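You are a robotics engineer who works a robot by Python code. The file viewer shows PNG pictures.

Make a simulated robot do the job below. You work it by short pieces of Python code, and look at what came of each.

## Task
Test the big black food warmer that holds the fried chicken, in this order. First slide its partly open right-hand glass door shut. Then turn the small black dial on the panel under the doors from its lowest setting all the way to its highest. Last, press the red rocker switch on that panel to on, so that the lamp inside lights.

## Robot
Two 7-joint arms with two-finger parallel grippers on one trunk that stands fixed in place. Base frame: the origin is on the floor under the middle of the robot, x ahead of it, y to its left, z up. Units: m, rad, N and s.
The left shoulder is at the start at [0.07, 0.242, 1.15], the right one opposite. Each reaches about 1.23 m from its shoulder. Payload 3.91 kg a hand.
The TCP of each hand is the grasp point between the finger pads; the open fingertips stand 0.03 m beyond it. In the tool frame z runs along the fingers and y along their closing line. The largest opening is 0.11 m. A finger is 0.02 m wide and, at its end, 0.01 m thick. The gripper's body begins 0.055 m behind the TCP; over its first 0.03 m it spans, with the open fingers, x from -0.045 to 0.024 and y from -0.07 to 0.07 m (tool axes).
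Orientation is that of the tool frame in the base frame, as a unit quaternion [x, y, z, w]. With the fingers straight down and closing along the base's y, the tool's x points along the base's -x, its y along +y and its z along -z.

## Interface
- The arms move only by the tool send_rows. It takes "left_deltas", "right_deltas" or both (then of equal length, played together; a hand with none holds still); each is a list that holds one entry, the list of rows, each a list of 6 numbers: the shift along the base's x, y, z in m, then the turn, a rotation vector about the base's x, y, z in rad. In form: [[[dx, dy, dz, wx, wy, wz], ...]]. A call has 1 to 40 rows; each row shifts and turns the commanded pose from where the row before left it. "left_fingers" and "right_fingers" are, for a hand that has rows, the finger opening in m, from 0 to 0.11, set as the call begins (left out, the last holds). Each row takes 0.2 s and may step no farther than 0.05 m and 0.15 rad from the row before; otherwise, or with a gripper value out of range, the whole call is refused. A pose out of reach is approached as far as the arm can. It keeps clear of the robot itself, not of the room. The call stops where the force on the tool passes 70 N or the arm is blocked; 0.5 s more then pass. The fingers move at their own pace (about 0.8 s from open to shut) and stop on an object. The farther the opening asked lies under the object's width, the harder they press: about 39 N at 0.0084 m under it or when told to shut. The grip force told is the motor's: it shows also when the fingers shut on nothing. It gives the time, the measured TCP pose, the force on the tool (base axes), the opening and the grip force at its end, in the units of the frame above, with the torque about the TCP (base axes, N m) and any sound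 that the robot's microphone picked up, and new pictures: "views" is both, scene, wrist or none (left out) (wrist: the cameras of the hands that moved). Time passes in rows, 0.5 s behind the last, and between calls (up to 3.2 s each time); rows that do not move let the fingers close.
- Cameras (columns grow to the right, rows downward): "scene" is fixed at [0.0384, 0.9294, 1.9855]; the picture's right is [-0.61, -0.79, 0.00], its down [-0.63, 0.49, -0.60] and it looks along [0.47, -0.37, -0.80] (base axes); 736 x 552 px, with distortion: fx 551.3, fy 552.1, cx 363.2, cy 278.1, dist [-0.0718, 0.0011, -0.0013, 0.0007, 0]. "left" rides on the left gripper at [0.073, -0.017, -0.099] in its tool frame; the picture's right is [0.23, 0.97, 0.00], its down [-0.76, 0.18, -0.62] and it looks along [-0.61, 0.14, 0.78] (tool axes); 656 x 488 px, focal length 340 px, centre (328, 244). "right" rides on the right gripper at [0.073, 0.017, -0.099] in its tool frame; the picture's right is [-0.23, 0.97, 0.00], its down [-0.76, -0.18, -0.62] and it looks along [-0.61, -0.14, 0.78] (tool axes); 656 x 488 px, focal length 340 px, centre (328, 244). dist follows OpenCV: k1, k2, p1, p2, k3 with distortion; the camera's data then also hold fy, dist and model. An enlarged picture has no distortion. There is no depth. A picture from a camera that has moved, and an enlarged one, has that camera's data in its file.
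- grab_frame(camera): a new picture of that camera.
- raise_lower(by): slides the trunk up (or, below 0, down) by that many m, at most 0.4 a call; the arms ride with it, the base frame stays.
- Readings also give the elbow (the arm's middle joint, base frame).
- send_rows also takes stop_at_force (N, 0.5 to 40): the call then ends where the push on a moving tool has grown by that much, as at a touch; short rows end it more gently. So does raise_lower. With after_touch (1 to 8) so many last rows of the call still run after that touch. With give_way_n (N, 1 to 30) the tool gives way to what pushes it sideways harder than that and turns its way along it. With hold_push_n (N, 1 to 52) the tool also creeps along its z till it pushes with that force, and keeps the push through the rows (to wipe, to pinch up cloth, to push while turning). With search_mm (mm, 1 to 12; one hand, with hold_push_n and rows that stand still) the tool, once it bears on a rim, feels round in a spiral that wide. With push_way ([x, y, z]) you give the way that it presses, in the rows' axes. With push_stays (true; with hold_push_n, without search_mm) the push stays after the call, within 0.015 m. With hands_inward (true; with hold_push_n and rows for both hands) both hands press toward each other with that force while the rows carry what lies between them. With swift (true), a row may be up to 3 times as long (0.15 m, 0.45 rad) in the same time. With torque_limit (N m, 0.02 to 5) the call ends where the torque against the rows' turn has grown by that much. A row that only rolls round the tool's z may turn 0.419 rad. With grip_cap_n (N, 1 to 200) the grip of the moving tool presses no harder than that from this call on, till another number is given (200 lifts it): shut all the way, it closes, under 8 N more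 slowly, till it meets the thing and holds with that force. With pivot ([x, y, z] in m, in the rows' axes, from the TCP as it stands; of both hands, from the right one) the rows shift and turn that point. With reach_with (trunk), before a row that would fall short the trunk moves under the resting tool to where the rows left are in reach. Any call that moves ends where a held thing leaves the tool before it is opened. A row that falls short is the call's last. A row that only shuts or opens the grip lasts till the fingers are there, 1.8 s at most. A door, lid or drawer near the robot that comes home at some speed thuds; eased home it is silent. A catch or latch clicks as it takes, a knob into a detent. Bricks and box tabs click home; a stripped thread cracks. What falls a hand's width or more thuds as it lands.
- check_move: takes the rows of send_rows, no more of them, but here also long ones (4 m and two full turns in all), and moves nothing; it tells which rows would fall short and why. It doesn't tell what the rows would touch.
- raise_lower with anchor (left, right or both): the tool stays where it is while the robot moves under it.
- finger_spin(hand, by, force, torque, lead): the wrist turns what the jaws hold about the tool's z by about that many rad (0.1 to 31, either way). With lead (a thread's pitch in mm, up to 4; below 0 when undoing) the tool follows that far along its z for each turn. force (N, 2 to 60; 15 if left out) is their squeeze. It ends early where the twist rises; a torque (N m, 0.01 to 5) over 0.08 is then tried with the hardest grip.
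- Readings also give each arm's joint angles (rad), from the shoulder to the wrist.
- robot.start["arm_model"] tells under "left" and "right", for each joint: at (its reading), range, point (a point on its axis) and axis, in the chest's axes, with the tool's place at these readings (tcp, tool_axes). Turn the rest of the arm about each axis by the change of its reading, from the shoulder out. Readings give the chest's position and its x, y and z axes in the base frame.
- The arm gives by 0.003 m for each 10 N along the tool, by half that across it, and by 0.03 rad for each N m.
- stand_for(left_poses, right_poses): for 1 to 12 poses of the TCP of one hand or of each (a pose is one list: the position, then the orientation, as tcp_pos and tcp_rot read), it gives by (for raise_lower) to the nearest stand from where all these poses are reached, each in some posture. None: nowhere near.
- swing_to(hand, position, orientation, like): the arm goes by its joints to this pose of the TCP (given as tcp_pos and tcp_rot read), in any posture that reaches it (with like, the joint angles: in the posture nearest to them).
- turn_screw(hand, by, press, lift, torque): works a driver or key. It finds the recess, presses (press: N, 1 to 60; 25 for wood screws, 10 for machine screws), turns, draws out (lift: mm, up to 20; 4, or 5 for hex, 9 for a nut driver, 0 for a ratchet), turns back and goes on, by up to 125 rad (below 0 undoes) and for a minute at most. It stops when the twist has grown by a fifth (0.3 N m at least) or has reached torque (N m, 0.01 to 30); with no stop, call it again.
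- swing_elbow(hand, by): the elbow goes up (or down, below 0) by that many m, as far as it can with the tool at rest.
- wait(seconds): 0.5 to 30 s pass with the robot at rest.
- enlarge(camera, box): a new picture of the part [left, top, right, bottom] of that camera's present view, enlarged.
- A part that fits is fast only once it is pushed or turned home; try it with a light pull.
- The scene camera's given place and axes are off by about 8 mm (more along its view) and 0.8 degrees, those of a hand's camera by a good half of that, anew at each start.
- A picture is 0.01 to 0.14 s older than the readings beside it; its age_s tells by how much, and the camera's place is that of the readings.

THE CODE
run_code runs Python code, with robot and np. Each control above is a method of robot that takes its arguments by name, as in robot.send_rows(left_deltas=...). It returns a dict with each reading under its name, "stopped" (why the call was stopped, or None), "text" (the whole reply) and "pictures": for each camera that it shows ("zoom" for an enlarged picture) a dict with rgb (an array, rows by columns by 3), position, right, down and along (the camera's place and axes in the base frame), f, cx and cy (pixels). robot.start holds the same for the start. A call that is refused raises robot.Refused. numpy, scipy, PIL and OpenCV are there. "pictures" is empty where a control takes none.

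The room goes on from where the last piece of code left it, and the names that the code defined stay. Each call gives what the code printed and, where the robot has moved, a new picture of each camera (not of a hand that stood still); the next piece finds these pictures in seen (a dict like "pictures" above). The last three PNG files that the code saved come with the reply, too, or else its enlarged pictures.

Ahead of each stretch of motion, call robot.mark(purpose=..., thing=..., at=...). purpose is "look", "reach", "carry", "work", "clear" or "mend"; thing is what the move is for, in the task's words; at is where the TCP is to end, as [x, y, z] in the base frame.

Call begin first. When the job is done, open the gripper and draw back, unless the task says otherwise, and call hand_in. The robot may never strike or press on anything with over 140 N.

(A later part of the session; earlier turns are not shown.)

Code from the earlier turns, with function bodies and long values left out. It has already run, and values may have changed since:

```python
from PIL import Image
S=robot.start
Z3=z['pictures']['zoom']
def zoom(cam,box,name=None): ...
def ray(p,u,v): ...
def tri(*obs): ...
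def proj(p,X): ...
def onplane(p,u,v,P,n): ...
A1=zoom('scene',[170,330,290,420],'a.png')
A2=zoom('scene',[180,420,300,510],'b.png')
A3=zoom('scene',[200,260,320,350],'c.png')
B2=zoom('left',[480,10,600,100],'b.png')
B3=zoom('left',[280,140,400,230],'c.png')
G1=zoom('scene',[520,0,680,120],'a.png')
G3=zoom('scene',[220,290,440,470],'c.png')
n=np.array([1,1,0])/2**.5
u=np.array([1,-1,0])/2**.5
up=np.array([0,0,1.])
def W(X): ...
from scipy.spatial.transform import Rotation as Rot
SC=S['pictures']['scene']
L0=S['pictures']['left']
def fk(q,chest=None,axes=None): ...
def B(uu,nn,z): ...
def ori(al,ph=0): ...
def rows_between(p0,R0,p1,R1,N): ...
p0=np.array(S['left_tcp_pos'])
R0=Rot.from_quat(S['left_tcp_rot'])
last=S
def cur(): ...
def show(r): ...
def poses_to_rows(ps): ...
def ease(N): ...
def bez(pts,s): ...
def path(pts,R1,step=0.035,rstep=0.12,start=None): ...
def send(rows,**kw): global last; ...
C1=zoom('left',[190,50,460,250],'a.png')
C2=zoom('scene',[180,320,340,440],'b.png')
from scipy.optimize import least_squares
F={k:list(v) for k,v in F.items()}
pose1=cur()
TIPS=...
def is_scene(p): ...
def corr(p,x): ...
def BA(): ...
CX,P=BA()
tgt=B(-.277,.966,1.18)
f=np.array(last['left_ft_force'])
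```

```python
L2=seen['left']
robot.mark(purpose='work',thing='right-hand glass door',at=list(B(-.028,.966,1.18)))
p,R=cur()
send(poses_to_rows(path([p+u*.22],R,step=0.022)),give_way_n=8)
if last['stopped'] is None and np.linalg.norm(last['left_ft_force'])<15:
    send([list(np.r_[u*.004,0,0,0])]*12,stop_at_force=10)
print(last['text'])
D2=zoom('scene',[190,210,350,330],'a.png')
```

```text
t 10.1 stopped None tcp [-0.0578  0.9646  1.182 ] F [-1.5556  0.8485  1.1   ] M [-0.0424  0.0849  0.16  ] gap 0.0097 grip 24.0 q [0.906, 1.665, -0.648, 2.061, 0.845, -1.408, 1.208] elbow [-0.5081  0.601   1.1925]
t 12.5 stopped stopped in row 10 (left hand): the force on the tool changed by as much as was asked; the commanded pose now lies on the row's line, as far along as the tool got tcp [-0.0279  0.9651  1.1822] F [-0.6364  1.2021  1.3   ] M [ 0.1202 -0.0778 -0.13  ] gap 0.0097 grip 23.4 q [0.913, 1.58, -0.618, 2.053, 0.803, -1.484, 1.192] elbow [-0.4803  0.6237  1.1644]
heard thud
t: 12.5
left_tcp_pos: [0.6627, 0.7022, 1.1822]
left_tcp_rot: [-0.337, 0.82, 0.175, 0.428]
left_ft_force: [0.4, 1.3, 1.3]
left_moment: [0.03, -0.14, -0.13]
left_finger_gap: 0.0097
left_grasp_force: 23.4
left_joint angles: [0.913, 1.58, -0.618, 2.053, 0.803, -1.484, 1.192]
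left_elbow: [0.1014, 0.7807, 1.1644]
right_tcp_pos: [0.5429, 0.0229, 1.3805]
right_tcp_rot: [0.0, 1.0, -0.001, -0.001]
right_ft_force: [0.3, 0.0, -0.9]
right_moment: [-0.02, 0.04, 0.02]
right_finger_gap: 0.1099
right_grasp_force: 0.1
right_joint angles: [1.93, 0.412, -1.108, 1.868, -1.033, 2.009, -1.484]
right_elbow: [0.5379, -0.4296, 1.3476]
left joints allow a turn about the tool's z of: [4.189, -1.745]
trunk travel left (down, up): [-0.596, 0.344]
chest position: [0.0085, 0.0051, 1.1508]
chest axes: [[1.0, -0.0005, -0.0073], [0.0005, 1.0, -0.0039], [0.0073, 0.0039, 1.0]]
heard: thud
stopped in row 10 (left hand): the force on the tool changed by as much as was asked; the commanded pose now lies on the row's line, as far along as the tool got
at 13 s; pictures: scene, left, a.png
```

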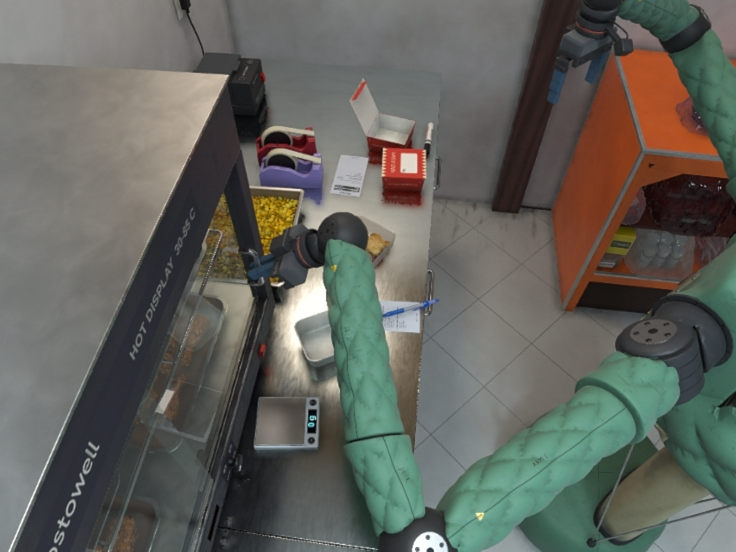

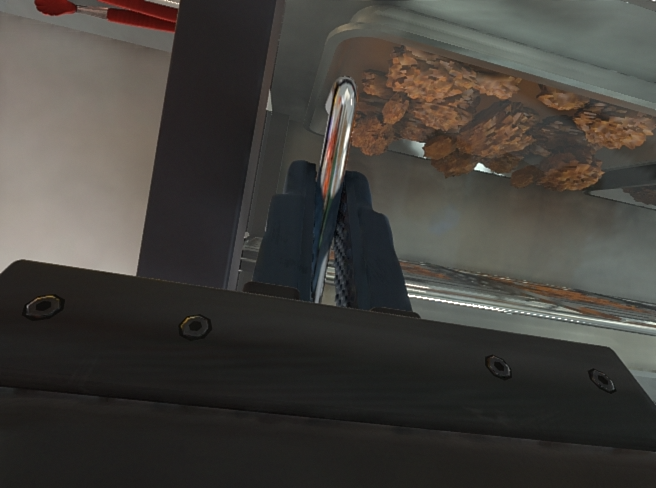

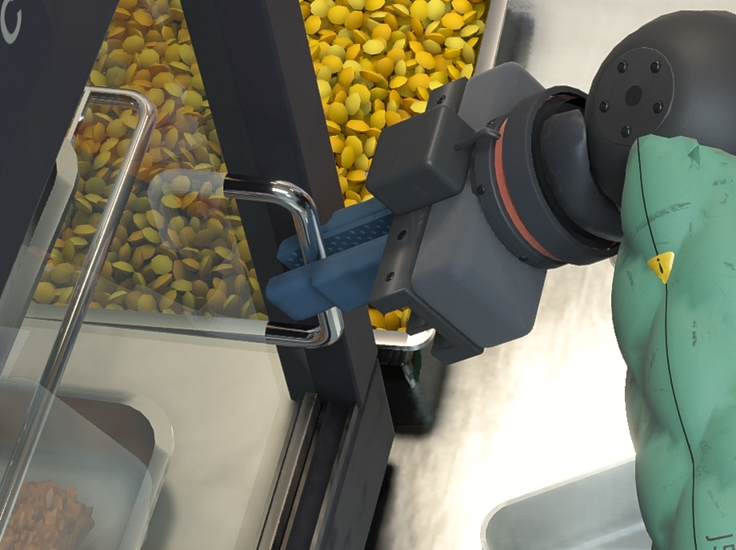

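```python
L3=seen['left']
D3=zoom('scene',[225,270,285,315],'a.png')
D4=zoom('left',[170,0,400,200],'b.png')
F['h_bot_corner'].append((L2,345,91))
CX,P=BA()
for k in P: print(k,W(P[k]))
def T2(*obs): 
    X,e=tri(*[(corr(p,CX),a,b) for p,a,b in obs]);return W(X),e
print('reflect',T2((A1,598,245),(Z3,267,87)),T2((A1,572,125),(Z3,279,138)))
for nm,(a,b) in {'s1':(153,325),'s2':(337,325),'s3':(333,474),'s4':(139,474)}.items():
    print(nm,W(onplane(corr(G3,CX),a,b,[0,0,.955],up)))
print('knob centre',T2((A2,361,259),(B2,340,250)))
for a,b in [(256,287),(424,211)]: print(W(onplane(corr(B2,CX),a,b,n*.9735,n)))
for a,b in [(374,207),(349,311)]: print(W(onplane(corr(A2,CX),a,b,n*.9735,n)))
```

```text
cost 14.75829991761729 max 3.5084844566202062 [-0.0069 -0.0019 -0.0211  0.0038 -0.0058  0.0031] [ 0.0008  0.0011  0.0069 -0.0014  0.0009  0.0053] [-0.0006  0.0008  0.0004]
h_top_base [-0.2766  1.0084  1.2238]
h_bot_base [-0.2769  1.0092  1.1222]
h_top_corner [-0.2774  0.9764  1.2193]
h_bot_corner [-0.2763  0.9791  1.1284]
ptr_out [-0.3494  0.9681  0.9731]
ptr_in [-0.3421  0.9681  0.9795]
45 [-0.3587  0.989   0.9998]
65 [-0.32    0.9887  1.0018]
85 [-0.3196  0.9887  0.966 ]
plate_br [-0.3043  0.9895  0.9504]
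plate_bl [-0.3742  0.9896  0.95  ]
plate_tl [-0.3746  0.9889  1.0151]
plate_tr [-0.3048  0.9882  1.0161]
sw_tr [-0.0854  0.9888  1.0005]
sw_tl [-0.1107  0.9885  1.0019]
sw_bl [-0.1109  0.9883  0.9674]
rail_mid [0.0072 1.0061 1.0262]
rail_back [0.0075 1.0197 1.0251]
rail_front [0.0067 0.9911 1.0262]
ldoor_corner [-0.3872  0.9975  1.0284]
scale_bl [-0.2921  0.9561  0.9563]
scale_br [-0.1912  0.9715  0.9529]
reflect (array([-0.0972,  0.9861,  0.8886]), [0.0009, 0.0009]) (array([-0.0991,  0.9814,  0.9851]), [0.0001, 0.0001])
s1 [-0.1914  0.9732  0.955 ]
s2 [-0.1755  0.8489  0.955 ]
s3 [-0.2774  0.8331  0.955 ]
s4 [-0.2933  0.9569  0.955 ]
knob centre (array([-0.3395,  0.9724,  0.9834]), [0.0, 0.0])
[-0.3248  0.9735  0.9758]
[-0.3559  0.9735  0.9849]
[-0.3218  0.9735  0.9803]
[-0.354   0.9735  0.977 ]
at 13 s; pictures: a.png, b.png
```

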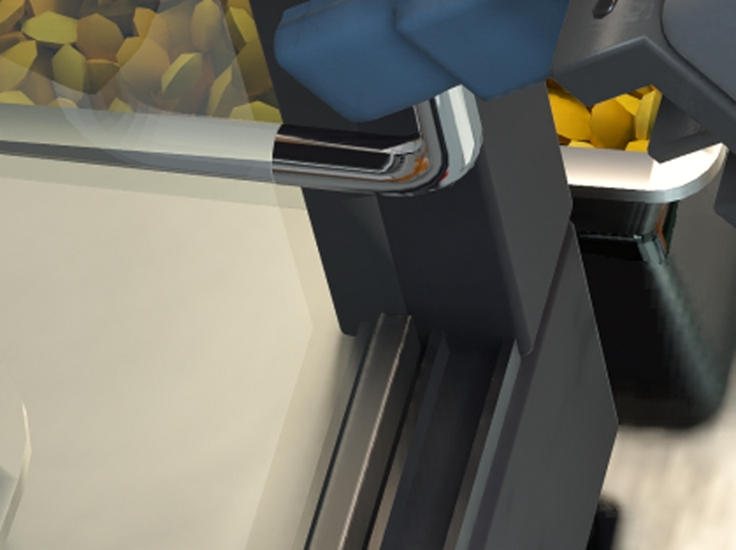

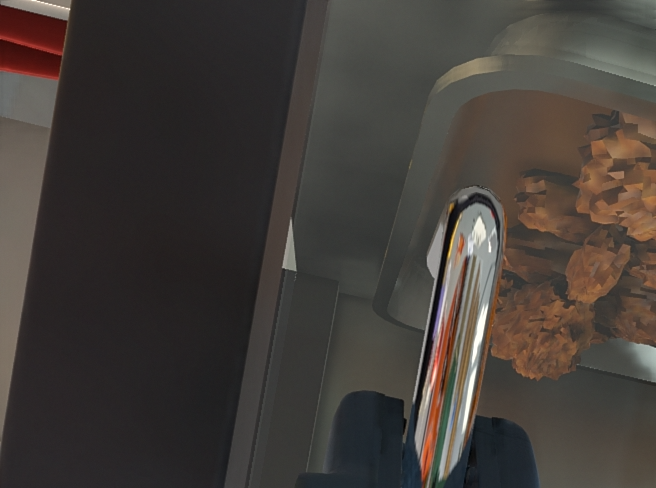

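```python
K=B(-.3395,.9735,.983);AL=52;KT=np.array([-.002,0,.020])
def dial_pose(ph,back=0,out=0):
    R=ori(AL,ph);return K-R.apply(KT+[0,0,back])-n*out,R
def box(x0,x1,y0,y1,z0,z1): return np.array([[a,b,c] for a in(x0,x1) for b in(y0,y1) for c in(z0,z1)])
def parts(g): return {'tip':box(-.01,.01,-g/2-.011,g/2+.011,.012,.03),'fin':box(-.013,.013,-g/2-.02,g/2+.02,-.055,.012),'rail':box(-.024,.024,-.07,.07,-.105,-.055),'top':box(-.05,-.024,-.022,.022,-.1,-.055),'cam':box(.06,.11,-.045,.005,-.14,-.088)}
for ph in (-55,-50,0,40,45):
    t,R=dial_pose(ph)
    print(ph,{k:(round(float((t+R.apply(v))[:,2].min()),3),round(float(((t+R.apply(v))@n).max()),3)) for k,v in parts(.046).items()})
p,R=cur()
pre=dial_pose(-52,.04,.02)
ps=[(p,R),(p-n*.012,R),(p-n*.032,R)]
ps+=path([p-n*.10,B(-.25,.85,1.15),dial_pose(-52,.09,.035)[0],pre[0]],pre[1],start=ps[-1],step=.04)[1:]
rows=poses_to_rows(ps)
for t,_ in ps: print(W(t))
test=poses_to_rows([pre]+[dial_pose(a) for a in (-52,-20,10,42,10,-20,-52)])
print(len(rows),robot.check_move(left_deltas=[rows+test])['text'])
```

```text
-55 {'tip': (0.946, 0.986), 'fin': (0.946, 0.977), 'rail': (0.95, 0.945), 'top': (1.007, 0.965), 'cam': (0.988, 0.858)}
-50 {'tip': (0.947, 0.986), 'fin': (0.948, 0.977), 'rail': (0.957, 0.945), 'top': (1.013, 0.965), 'cam': (0.99, 0.858)}
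0 {'tip': (0.968, 0.986), 'fin': (0.98, 0.977), 'rail': (1.026, 0.945), 'top': (1.056, 0.965), 'cam': (0.999, 0.858)}
40 {'tip': (0.949, 0.986), 'fin': (0.953, 0.977), 'rail': (0.971, 0.945), 'top': (1.025, 0.965), 'cam': (0.966, 0.858)}
45 {'tip': (0.948, 0.986), 'fin': (0.951, 0.977), 'rail': (0.964, 0.945), 'top': (1.019, 0.965), 'cam': (0.963, 0.858)}
[-0.0279  0.9651  1.1822]
[-0.0279  0.9531  1.1822]
[-0.0279  0.9331  1.1822]
[-0.0291  0.9252  1.182 ]
[-0.0337  0.9161  1.1812]
[-0.0432  0.9065  1.1795]
[-0.0583  0.897   1.1764]
[-0.0794  0.8883  1.1715]
[-0.1062  0.8807  1.1646]
[-0.1378  0.8747  1.1553]
[-0.1728  0.8705  1.1438]
[-0.2094  0.8682  1.1302]
[-0.2457  0.8679  1.115 ]
[-0.2798  0.8694  1.0987]
[-0.3102  0.8727  1.0822]
[-0.3355  0.8773  1.0661]
[-0.355   0.8831  1.0514]
[-0.3684  0.8896  1.0386]
[-0.3762  0.8965  1.0281]
[-0.3792  0.9033  1.0203]
[-0.3785  0.9096  1.0148]
[-0.3758  0.915   1.0114]
21 every row is in reach
at 13 s; pictures: scene
```

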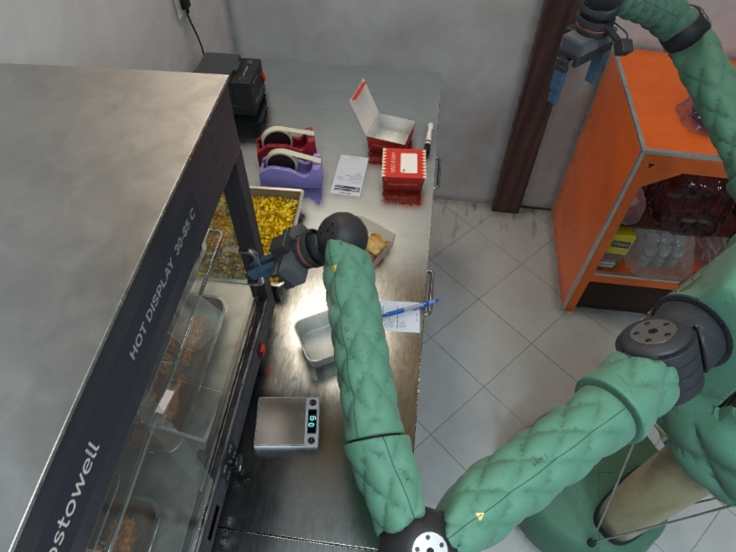

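```python
robot.mark(purpose='clear',thing='handle of the right-hand glass door',at=list(p))
send([[0]*6],left_fingers=0.026)
robot.mark(purpose='reach',thing='small black dial',at=list(dial_pose(-52)[0]))
if last['left_finger_gap']>0.02:
    send(rows)
E1=zoom('left',[200,60,480,270],'a.png')
E2=zoom('scene',[190,400,390,550],'b.png')
```

```text
t 13.1 stopped None tcp [-0.0275  0.9644  1.1806] F [-0.2828  0.5657 -0.1   ] M [-0.0071  0.0071 -0.02  ] gap 0.0257 grip 0.0 q [0.911, 1.58, -0.618, 2.056, 0.796, -1.484, 1.196] elbow [-0.4803  0.6237  1.1644]
t 17.8 stopped None tcp [-0.3758  0.9156  1.0107] F [ 0.8485 -0.2828  1.1   ] M [ 0.0212 -0.0354 -0.02  ] gap 0.0257 grip 0.0 q [1.609, 2.244, -1.66, 1.861, 2.173, -0.583, 0.372] elbow [-0.6551  0.3199  1.1356]
at 18 s; pictures: scene, left, a.png, b.png
```

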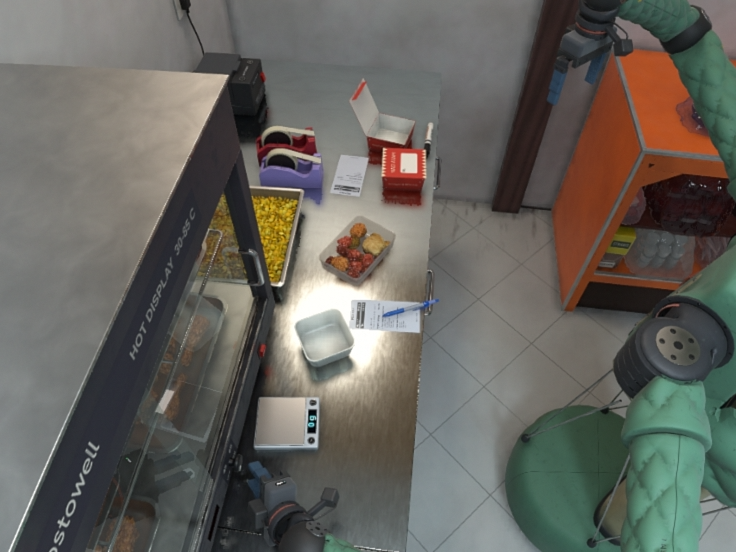

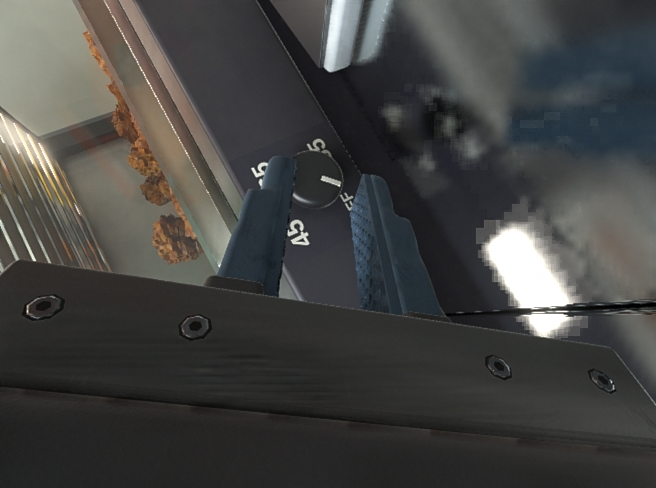

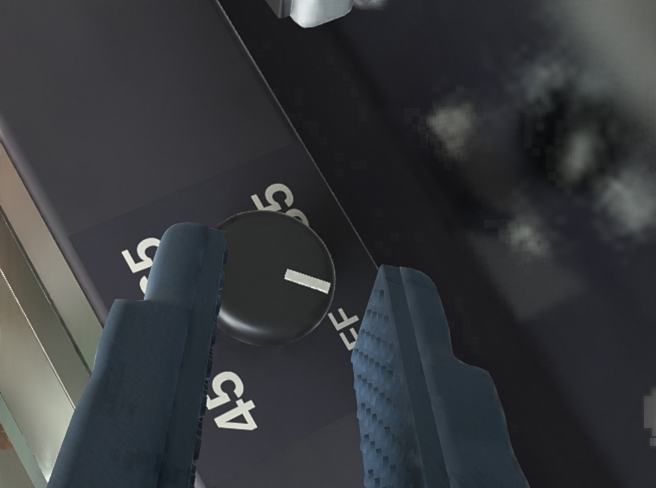

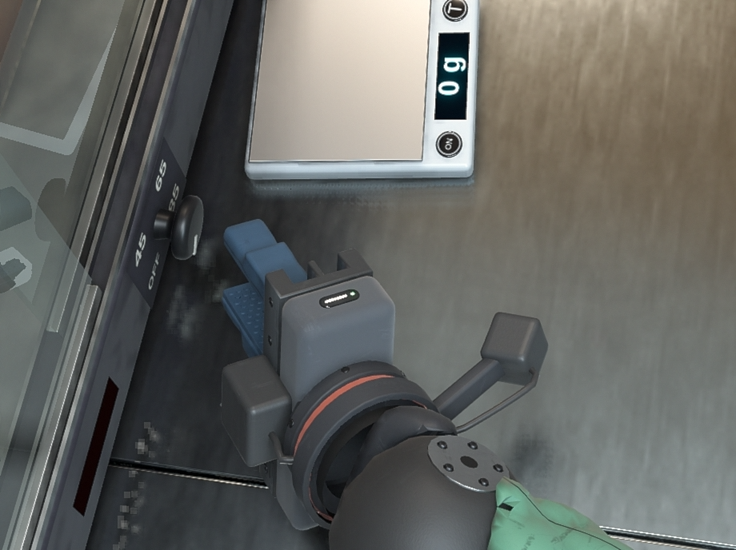

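```python
pose2=cur();L4=seen['left']
new={'ptr_out':(329,288),'ptr_in':(286,274),'45':(233,403),'plate_br':(301,142),'plate_tr':(70,236)}
for k,v in new.items():
    print(k,proj(corr(E1,CX),P[k]),v);F[k].append((E1,*v))
TIPS+=[(E1,pose2,.0257,1,-1,226,230),(E1,pose2,.0257,1,1,381,265),(E1,pose2,.0257,-1,1,352,356)]
for sy in(-1,1):
    for sx in(-1,1): print(sx,sy,proj(corr(E2,CX),pose2[0]+pose2[1].apply([sx*.0094,sy*.0137,.0304])))
TIPS+=[(E2,pose2,.0257,-1,1,222,290)]
CX,P=BA()
for k in P: print(k,W(P[k]),tri(*[(corr(p,CX),a,b) for p,a,b in F[k]])[1])
npt=(P['ptr_in']+P['ptr_out'])@n/2
rim=np.array([W(onplane(corr(E1,CX),a,b,n*(npt+.005),n)) for a,b in [(262,210),(310,228),(335,278),(316,327),(270,345),(228,331),(226,220)]])
s=least_squares(lambda x:np.hypot(rim[:,0]-x[0],rim[:,2]-x[1])-x[2],[-.34,.98,.017]);print(s.x,s.fun)
E3=zoom('scene',[215,440,295,500],'a.png')
```

```text
ptr_out [337.7719 284.2822] (329, 288)
ptr_in [298.3222 268.6829] (286, 274)
45 [245.1942 394.3762] (233, 403)
plate_br [306.9924 138.8214] (301, 142)
plate_tr [ 80.6194 233.4617] (70, 236)
-1 -1 [229.0644 244.2909]
1 -1 [263.9218 234.6503]
-1 1 [228.2529 290.5815]
1 1 [262.8667 280.5557]
cost 19.218160114054264 max 3.1538651438836727 [-0.0116 -0.0026 -0.0189  0.0025 -0.0009  0.0015] [0.0007 0.0016 0.0073 0.0032 0.0029 0.0057] [-0.0005  0.0008  0.0005]
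h_top_base [-0.2769  1.0079  1.2235] [0.0004, 0.0006, 0.0003]
h_bot_base [-0.2774  1.0077  1.1235] [0.0, 0.0]
h_top_corner [-0.2777  0.9759  1.2192] [0.0012, 0.0012, 0.0007]
h_bot_corner [-0.2766  0.9781  1.1288] [0.0006, 0.0001, 0.0003, 0.001]
ptr_out [-0.3499  0.966   0.9759] [0.0002, 0.0002, 0.0001]
ptr_in [-0.3427  0.9659  0.9829] [0.0002, 0.0002, 0.0002]
45 [-0.3592  0.9867  1.0032] [0.0001, 0.0005, 0.0004]
65 [-0.3206  0.9866  1.0043] [0.0, 0.0]
85 [-0.3203  0.9864  0.9689] [0.0002, 0.0002]
plate_br [-0.3052  0.9872  0.9529] [0.0002, 0.0001, 0.0002]
plate_bl [-0.3747  0.9873  0.9532] [0.0004, 0.0004]
plate_tl [-0.3749  0.9869  1.0175] [0.0003, 0.0003]
plate_tr [-0.3054  0.9862  1.0184] [0.0005, 0.0005, 0.0001]
sw_tr [-0.0877  0.9861  1.0036] [0.0001, 0.0001]
sw_tl [-0.1126  0.9859  1.0048] [0.0003, 0.0003]
sw_bl [-0.113   0.9855  0.9708] [0.0001, 0.0001]
rail_mid [0.0039 1.003  1.0296] [0.0001, 0.0001]
rail_back [0.0042 1.0165 1.0284] [0.0001, 0.0001]
rail_front [0.0033 0.9881 1.0298] [0.0, 0.0]
ldoor_corner [-0.3874  0.9955  1.0308] [0.0008, 0.0008]
scale_bl [-0.293   0.954   0.9593] [0.0003, 0.0003]
scale_br [-0.1927  0.969   0.9561] [0.0008, 0.0008]
[-0.3396  0.9856  0.0164] [ 0.0001  0.0001 -0.0002 -0.      0.0002 -0.0001 -0.0002]
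at 18 s; pictures: a.png
```

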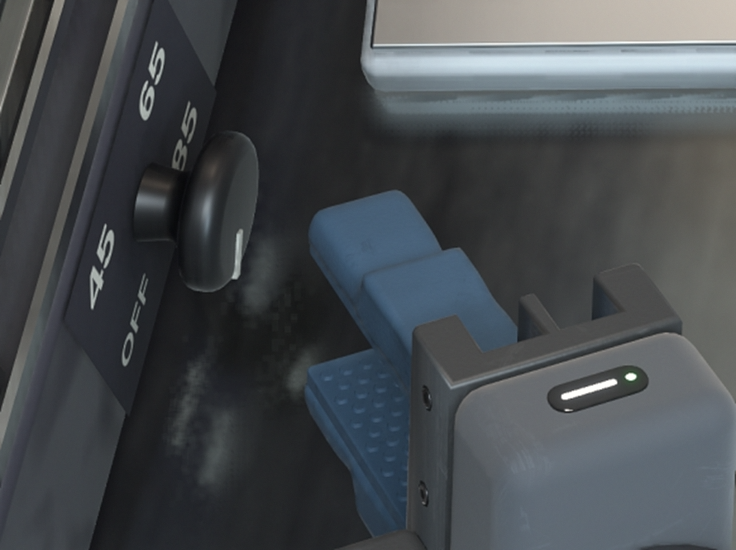

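```python
K=B(-.3398,.9704,.9857)
t,R=dial_pose(-52)
robot.mark(purpose='reach',thing='small black dial',at=list(t))
send(poses_to_rows(path([t],R,step=.007)),left_fingers=0.047,stop_at_force=6)
E4=zoom('left',[200,60,480,270],'a.png')
E5=zoom('scene',[200,425,320,515],'b.png')
t,R=cur();print(R.inv().apply(K-t),proj(corr(E4,CX),K))
```

```text
t 20.3 stopped None tcp [-0.3499  0.9578  0.9935] F [ 0.     -0.8485 -0.7   ] M [ 0.0071 -0.0354 -0.02  ] gap 0.0468 grip 0.1 q [1.614, 2.157, -1.698, 1.801, 2.164, -0.536, 0.375] elbow [-0.6466  0.3649  1.1337]
[-0.0021 -0.      0.0178] [279.7117 342.2057]
at 20 s; pictures: scene, left, a.png, b.png
```

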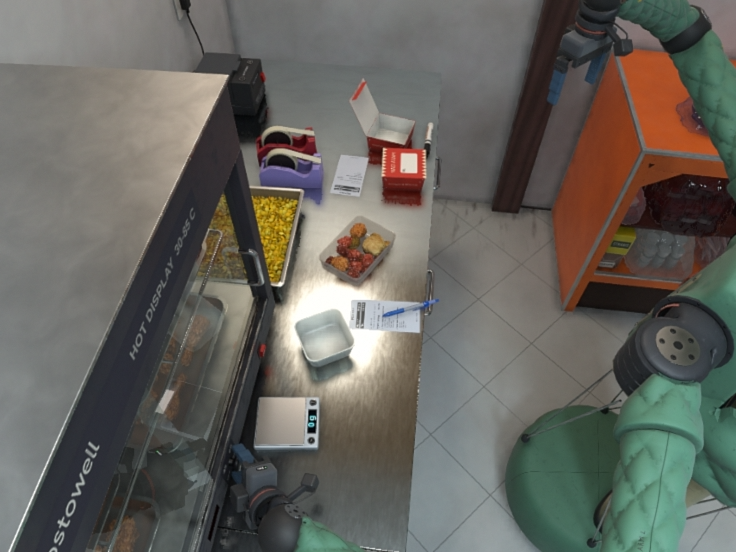

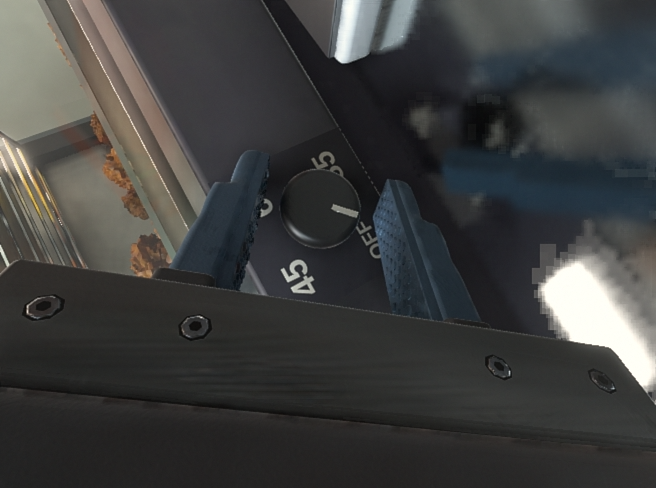

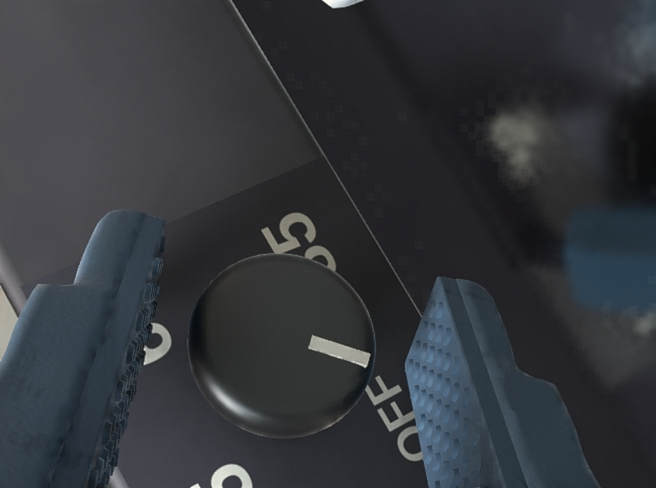

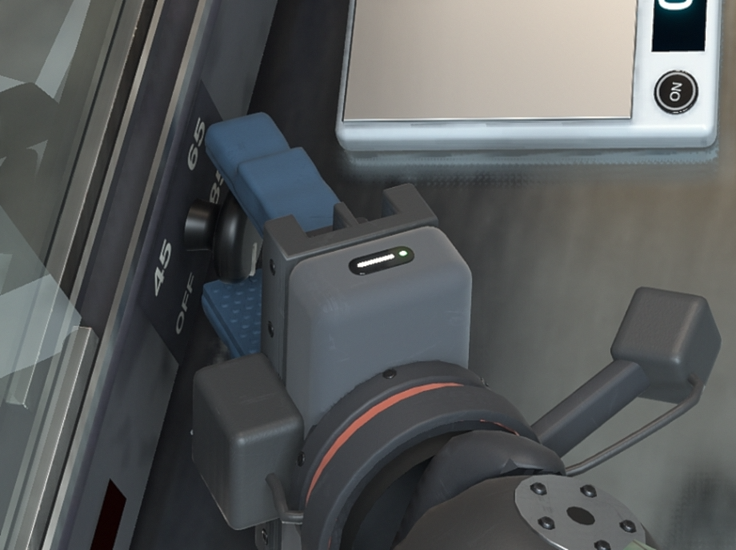

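```python
KT=np.array([-.002,0,.018])
def arc(a,b,N):
    return poses_to_rows([dial_pose(a+(b-a)*s) for s in ease(N)])
def phi():
    y=-cur()[1].apply([0,1,0]);return np.degrees(np.arctan2(-y[2],y@u))
robot.mark(purpose='work',thing='small black dial',at=list(dial_pose(42)[0]))
send([[0]*6],left_fingers=0.0,grip_cap_n=15)
if 0.027<last['left_finger_gap']<0.036 and np.linalg.norm(last['left_ft_force'])<10:
    send(arc(-52,42,18),stop_at_force=20)
t,R=cur();print(phi(),R.inv().apply(K-t))
E4=zoom('left',[200,100,480,310],'a.png')
E5=zoom('scene',[200,390,360,510],'b.png')
```

```text
t 21.6 stopped None tcp [-0.3493  0.9559  0.9941] F [ 2.6163 -1.7678  0.1   ] M [-0.0495 -0.0212  0.    ] gap 0.0317 grip 15.9 q [1.616, 2.157, -1.696, 1.801, 2.166, -0.538, 0.372] elbow [-0.6466  0.3649  1.1337]
t 26.2 stopped None tcp [-0.3323  0.9564  0.9953] F [-5.0205 -2.0506  3.6   ] M [0.0636 0.0636 0.04  ] gap 0.0317 grip 15.4 q [0.778, 1.97, -1.11, 2.011, 0.73, -1.358, 0.915] elbow [-0.5675  0.5011  1.2916]
42.206846908726824 [-0.0036 -0.0009  0.0181]
at 26 s; pictures: scene, left, a.png, b.png
```

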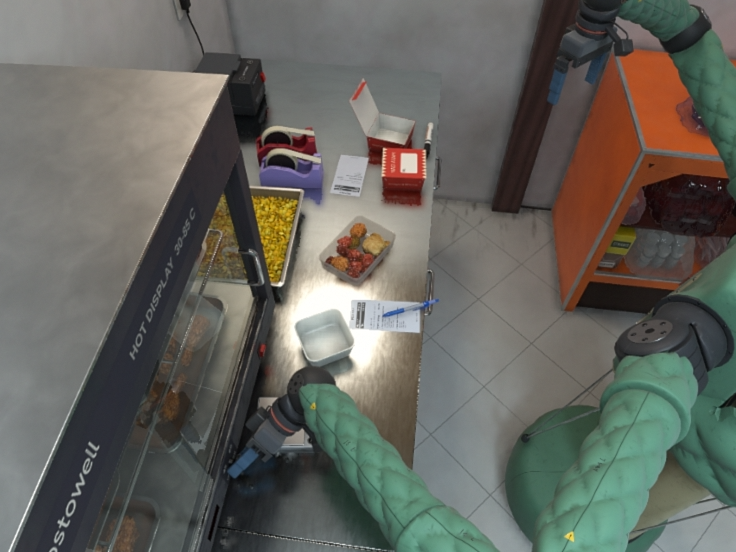

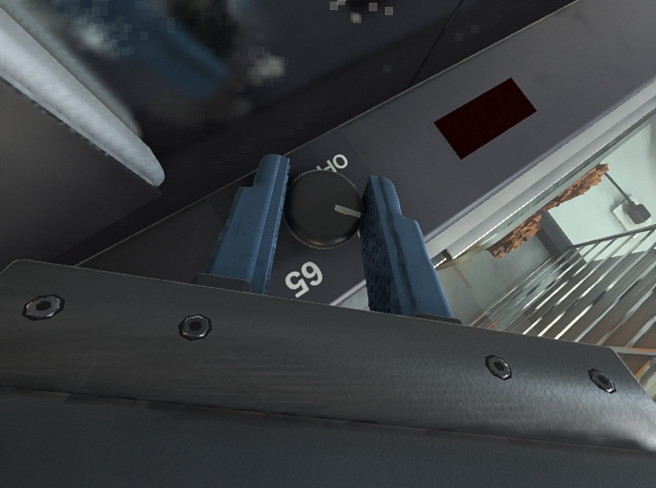

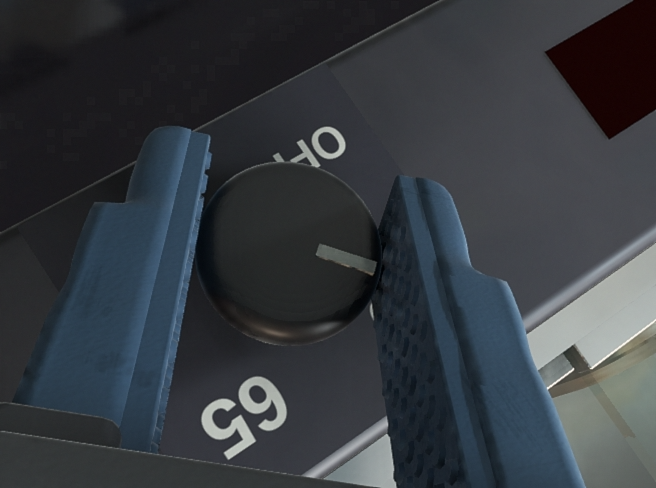

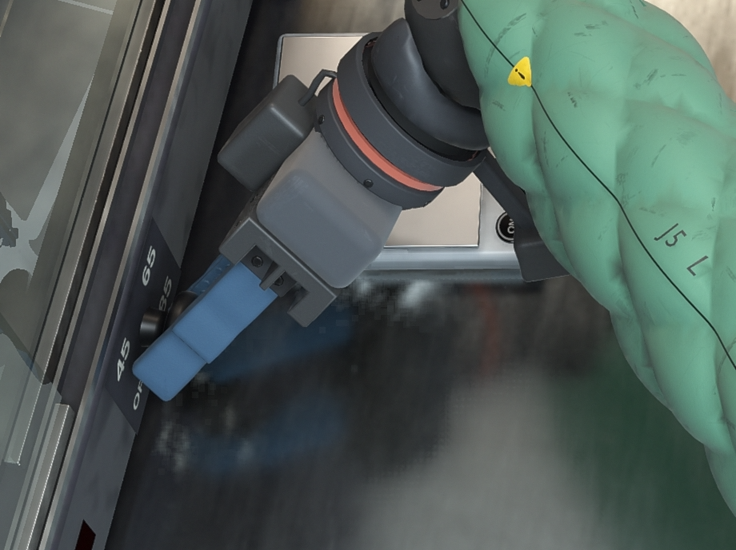

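```python
def restroke(a,b,shift=np.zeros(3)):
    robot.mark(purpose='reach',thing='small black dial',at=list(dial_pose(b)[0]))
    send([[0]*6],left_fingers=0.047)
    rows=np.array(arc(a,b,15));rows[:,:3]+=shift/len(rows)
    send(rows.tolist(),stop_at_force=12)
    t,R=cur();print(phi(),R.inv().apply(K-t))
restroke(42,-52,B(-.0002,0,.0005))
E4=zoom('left',[200,100,480,310],'a.png')
if last['stopped'] is None:
    robot.mark(purpose='work',thing='small black dial',at=list(dial_pose(42)[0]))
    send([[0]*6],left_fingers=0.0)
    if 0.027<last['left_finger_gap']<0.036 and np.linalg.norm(last['left_ft_force'])<12:
        send(arc(-52,42,17),stop_at_force=20)
t,R=cur();print(phi(),R.inv().apply(K-t))
E6=zoom('left',[200,100,480,310],'b.png')
```

```text
t 27.8 stopped None tcp [-0.3328  0.9545  0.996 ] F [ 0.2121  0.7778 -0.6   ] M [ 0.0141 -0.0141  0.01  ] gap 0.0465 grip 0.1 q [0.778, 1.974, -1.112, 2.011, 0.731, -1.358, 0.913] elbow [-0.5656  0.501   1.293 ]
t 31.2 stopped None tcp [-0.3504  0.9571  0.9949] F [ 0.2121  0.495  -0.9   ] M [-0.      0.0141  0.    ] gap 0.0465 grip 0.1 q [1.573, 2.154, -1.681, 1.805, 2.187, -0.517, 0.365] elbow [-0.6435  0.3641  1.1455]
-51.70120713239771 [-0.0018  0.0006  0.0192]
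t 32.5 stopped None tcp [-0.3502  0.9556  0.9953] F [ 2.5456 -1.8385  1.4   ] M [ 0.0141 -0.0283 -0.04  ] gap 0.0315 grip 15.1 q [1.58, 2.155, -1.684, 1.803, 2.19, -0.52, 0.358] elbow [-0.6421  0.3646  1.1437]
t 36.2 stopped None tcp [-0.3309  0.9546  0.9964] F [ 3.6062 -1.2021  0.6   ] M [-0.0141 -0.0283  0.03  ] gap 0.0315 grip 15.1 q [0.681, 1.998, -1.054, 2.014, 0.745, -1.316, 0.956] elbow [-0.5544  0.5027  1.3165]
41.869373748532546 [-0.0037 -0.0005  0.0207]
at 36 s; pictures: scene, a.png, b.png
```

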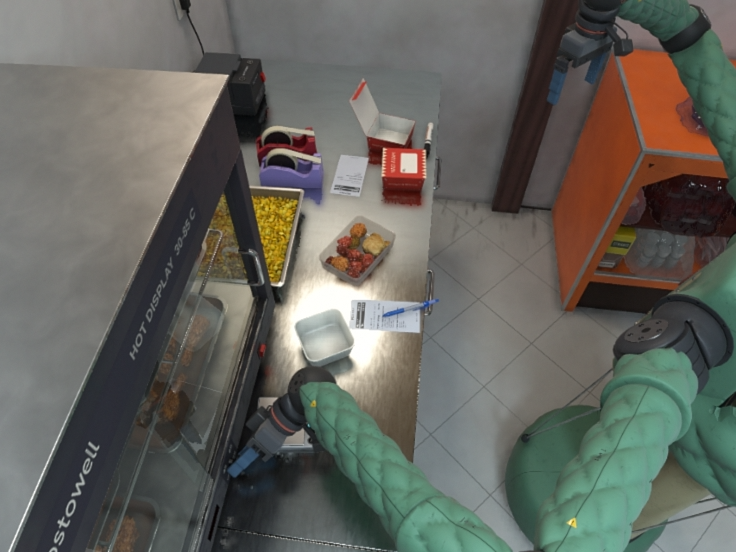

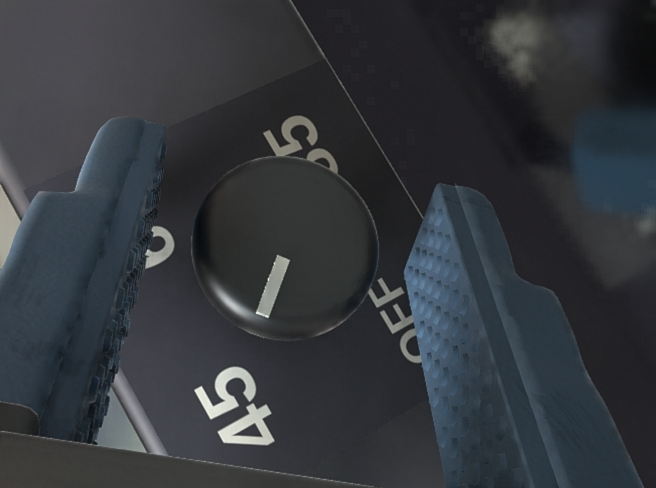

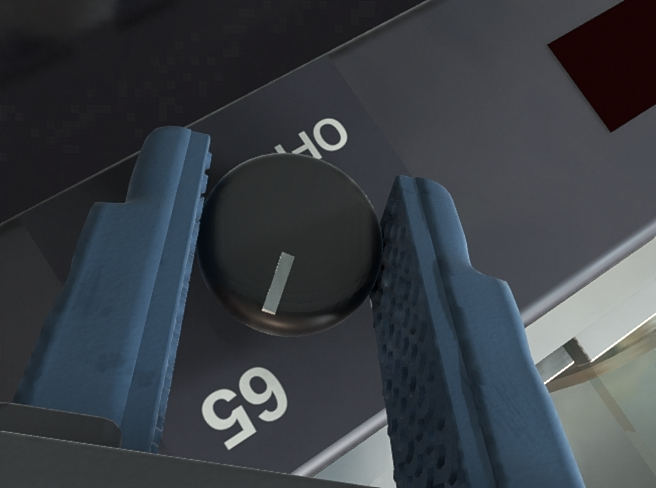

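```python
restroke(42,-52,B(0,.0007,-.0004))
E4=zoom('left',[200,100,480,310],'a.png')
if last['stopped'] is None:
    robot.mark(purpose='work',thing='small black dial',at=list(dial_pose(32)[0]))
    send([[0]*6],left_fingers=0.0)
    if 0.027<last['left_finger_gap']<0.036 and np.linalg.norm(last['left_ft_force'])<12:
        angs=np.cumsum([-52,3,4.5,5.5,6,6.5,6.5,6.5,6.5,6.5,6,5.5,5,4,3]+[2]*9);print(angs)
        send(poses_to_rows([dial_pose(a) for a in angs]),stop_at_force=20,torque_limit=0.22)
t,R=cur();print(phi(),R.inv().apply(K-t))
E6=zoom('left',[200,100,480,310],'b.png')
```

```text
t 37.8 stopped None tcp [-0.3321  0.956   0.9967] F [-0.5657  0.4243  0.4   ] M [ 0.0071 -0.0212  0.01  ] gap 0.0468 grip 0.1 q [0.681, 1.995, -1.051, 2.012, 0.747, -1.321, 0.953] elbow [-0.5585  0.5006  1.3117]
t 41.2 stopped None tcp [-0.3508  0.9572  0.9931] F [ 0.5657 -0.7071  0.2   ] M [ 0.0212 -0.0354  0.    ] gap 0.0468 grip 0.0 q [1.545, 2.152, -1.676, 1.803, 2.231, -0.492, 0.328] elbow [-0.6424  0.3664  1.1563]
-51.90721858542505 [-0.0021 -0.0009  0.0186]
t 42.5 stopped None tcp [-0.3507  0.9557  0.9948] F [ 2.0506 -1.2021  2.9   ] M [ 0.0141 -0.0424  0.02  ] gap 0.0317 grip 15.8 q [1.548, 2.152, -1.676, 1.801, 2.234, -0.499, 0.328] elbow [-0.6449  0.3644  1.1538]
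[-52.  -49.  -44.5 -39.  -33.  -26.5 -20.  -13.5  -7.   -0.5   5.5  11.
  16.   20.   23.   25.   27.   29.   31.   33.   35.   37.   39.   41. ]
t 47.8 stopped stopped in row 22 (left hand): the torque grew by the amount asked; the commanded pose is now the measured one tcp [-0.3346  0.9567  0.997 ] F [-1.2021  1.3435  0.8   ] M [0.0424 0.0283 0.02  ] gap 0.0315 grip 14.7 q [0.607, 2.04, -1.016, 2.005, 0.826, -1.201, 1.018] elbow [-0.5484  0.4975  1.3393]
36.27615152394273 [-0.0033 -0.0025  0.018 ]
at 48 s; pictures: scene, left, a.png, b.png
```

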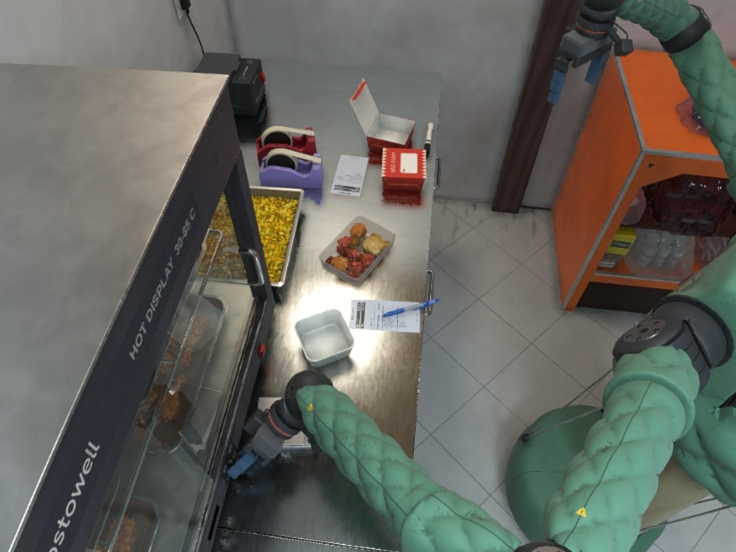

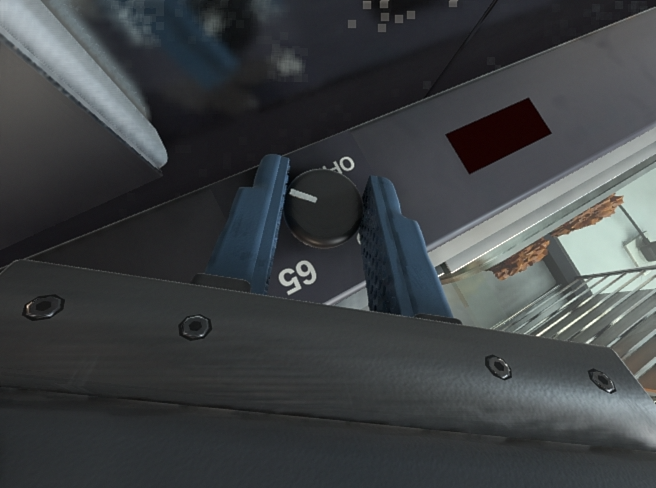

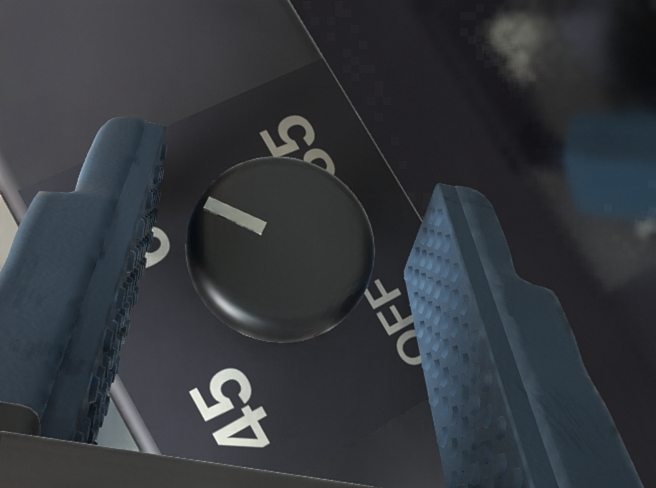

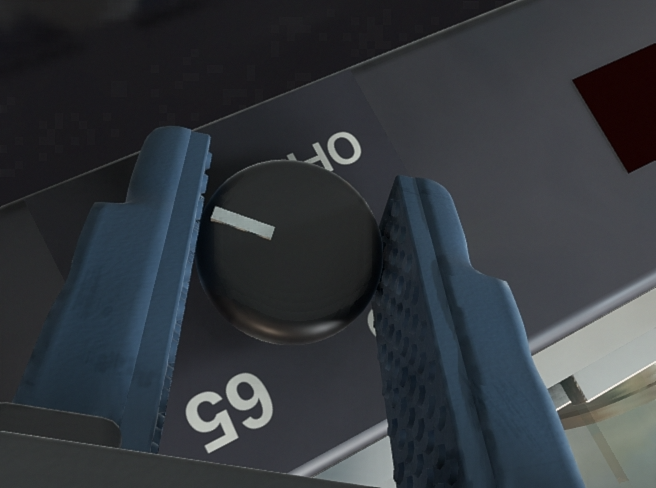

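```python
def pang(p,a,b):
    A=W(onplane(corr(p,CX),*a,n*npt,n));Bq=W(onplane(corr(p,CX),*b,n*npt,n));d=Bq-A
    return np.degrees(np.arctan2(d[0],d[2]))
print('start',pang(E1,(286,274),(329,288)),'mid',pang(E4,(263,229),(207,203)),'end',pang(E6,(273,233),(213,213)))
for k,(a,b) in {'trf':((587,89),(445,140)),'tlf':((576,130),(504,106)),'blf':((572,162),(499,86)),'trb':((567,87),(457,164)),'tlb':((556,125),(514,135))}.items():
    print(k,T2((A1,*a),(B3,*b)))
H1=zoom('scene',[242,336,282,366],'a.png')
Image.fromarray(B3['rgb'][60:220,400:580]).resize((900,800),Image.BICUBIC).save('b.png')
```

```text
start -135.1944554611637 mid 52.91137596393038 end 134.036925806319
trf (array([-0.0927,  0.9737,  0.9996]), [0.0, 0.0])
tlf (array([-0.11  ,  0.973 ,  1.0011]), [0.0002, 0.0002])
blf (array([-0.1086,  0.979 ,  0.9748]), [0.0001, 0.0001])
trb (array([-0.0922,  0.9813,  0.9989]), [0.0004, 0.0004])
tlb (array([-0.1088,  0.9808,  1.0014]), [0.0003, 0.0003])
at 48 s; pictures: a.png, b.png
```

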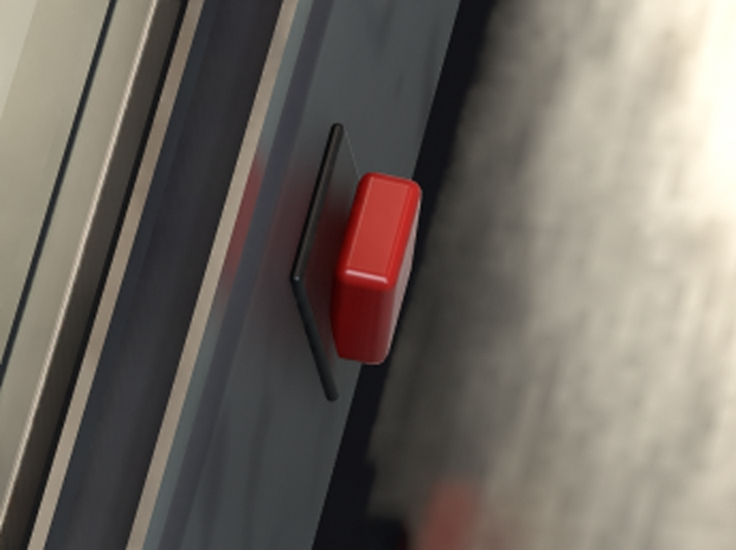

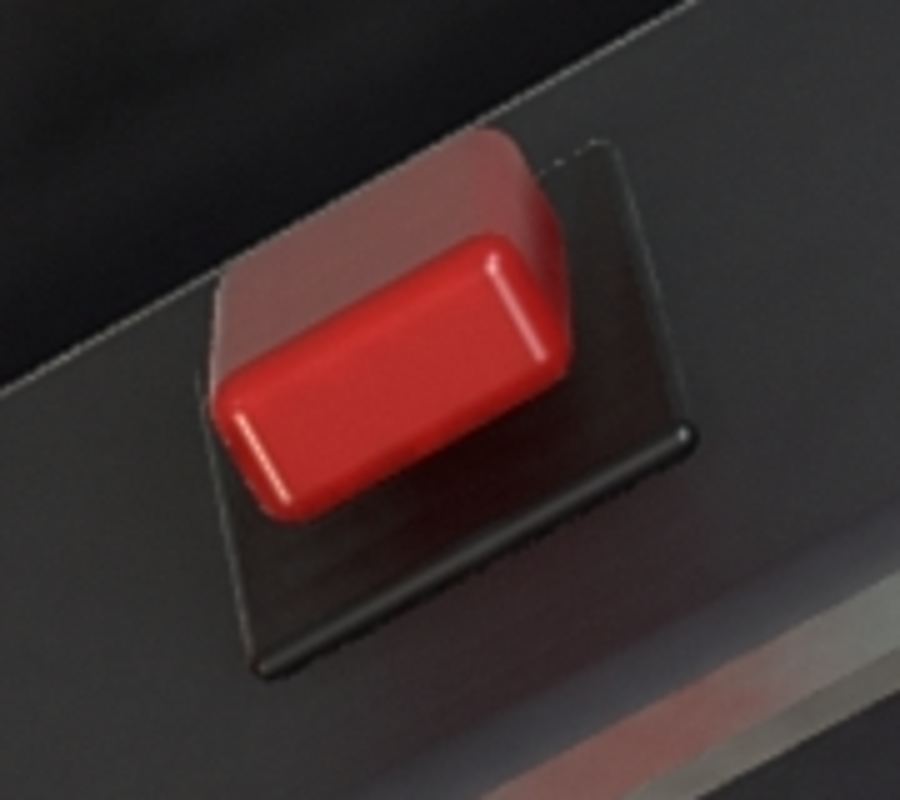

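```python
TIP=np.array([-.009,0,.030]);RS=ori(50)
def sw_pose(nn,zz=.996,uu=-.1005): return B(uu,nn,zz)-RS.apply(TIP)
p,R=cur()
q1=p+B(.008,-.033,.016)
robot.mark(purpose='clear',thing='small black dial',at=list(q1))
send([[0]*6],left_fingers=0.047)
E7=zoom('left',[200,100,480,310],'c.png')
send(poses_to_rows(path([q1],R,step=.016)))
robot.mark(purpose='reach',thing='red rocker switch',at=list(sw_pose(.955)))
ps=path([q1+B(.03,-.02,.025),sw_pose(.925,1.01,-.13),sw_pose(.955)],RS,step=.035)
for t,R in ps: print(W(t),{k:round(float((t+R.apply(v))[:,2].min()),3) for k,v in parts(.03).items()})
send(poses_to_rows(ps),left_fingers=0.0)
H2=zoom('left',[220,90,440,255],'a.png')
H3=zoom('scene',[222,316,322,391],'b.png')
t,R=cur();print(W(t+R.apply(TIP)))
```

```text
t 48.3 stopped None tcp [-0.3326  0.9547  0.9964] F [-0.0707 -0.2121  0.5   ] M [-0.0071  0.0071  0.    ] gap 0.0465 grip 0.0 q [0.607, 2.04, -1.016, 2.007, 0.826, -1.203, 1.018] elbow [-0.5484  0.4975  1.3393]
t 49.4 stopped None tcp [-0.3275  0.9256  1.0135] F [-0.2828 -0.4243 -0.6   ] M [-0.0071  0.0212 -0.02  ] gap 0.0465 grip 0.0 q [0.623, 2.089, -1.016, 2.079, 0.843, -1.223, 1.037] elbow [-0.5515  0.477   1.3616]
[-0.3275  0.9256  1.0135] {'tip': 0.974, 'fin': 0.979, 'rail': 0.995, 'top': 1.047, 'cam': 0.988}
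[-0.321   0.922   1.0174] {'tip': 0.978, 'fin': 0.983, 'rail': 1.001, 'top': 1.053, 'cam': 0.993}
[-0.3084  0.9177  1.0215] {'tip': 0.983, 'fin': 0.988, 'rail': 1.009, 'top': 1.06, 'cam': 0.999}
[-0.2885  0.9135  1.0251] {'tip': 0.987, 'fin': 0.993, 'rail': 1.017, 'top': 1.066, 'cam': 1.004}
[-0.2618  0.9101  1.0274] {'tip': 0.99, 'fin': 0.997, 'rail': 1.024, 'top': 1.071, 'cam': 1.009}
[-0.2302  0.9081  1.0281] {'tip': 0.991, 'fin': 1.0, 'rail': 1.03, 'top': 1.075, 'cam': 1.012}
[-0.1968  0.9079  1.0271] {'tip': 0.992, 'fin': 1.001, 'rail': 1.034, 'top': 1.077, 'cam': 1.013}
[-0.1653  0.9098  1.0249] {'tip': 0.991, 'fin': 1.0, 'rail': 1.037, 'top': 1.077, 'cam': 1.014}
[-0.1387  0.9135  1.0219] {'tip': 0.989, 'fin': 0.999, 'rail': 1.039, 'top': 1.076, 'cam': 1.013}
[-0.1192  0.9186  1.0186] {'tip': 0.987, 'fin': 0.998, 'rail': 1.039, 'top': 1.074, 'cam': 1.012}
[-0.1068  0.924   1.0156] {'tip': 0.985, 'fin': 0.997, 'rail': 1.04, 'top': 1.072, 'cam': 1.011}
[-0.1005  0.9288  1.0132] {'tip': 0.984, 'fin': 0.996, 'rail': 1.04, 'top': 1.071, 'cam': 1.01}
t 51.9 stopped None tcp [-0.1003  0.9301  1.014 ] F [-0.0707 -0.6364  0.8   ] M [ 0.0071  0.0071 -0.01  ] gap 0.0 grip 18.0 q [0.752, 1.813, -0.853, 2.114, 0.981, -1.169, 1.356] elbow [-0.5354  0.5595  1.2431]
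[-0.1004  0.9563  0.9968]
at 52 s; pictures: scene, left, c.png, a.png, b.png
```

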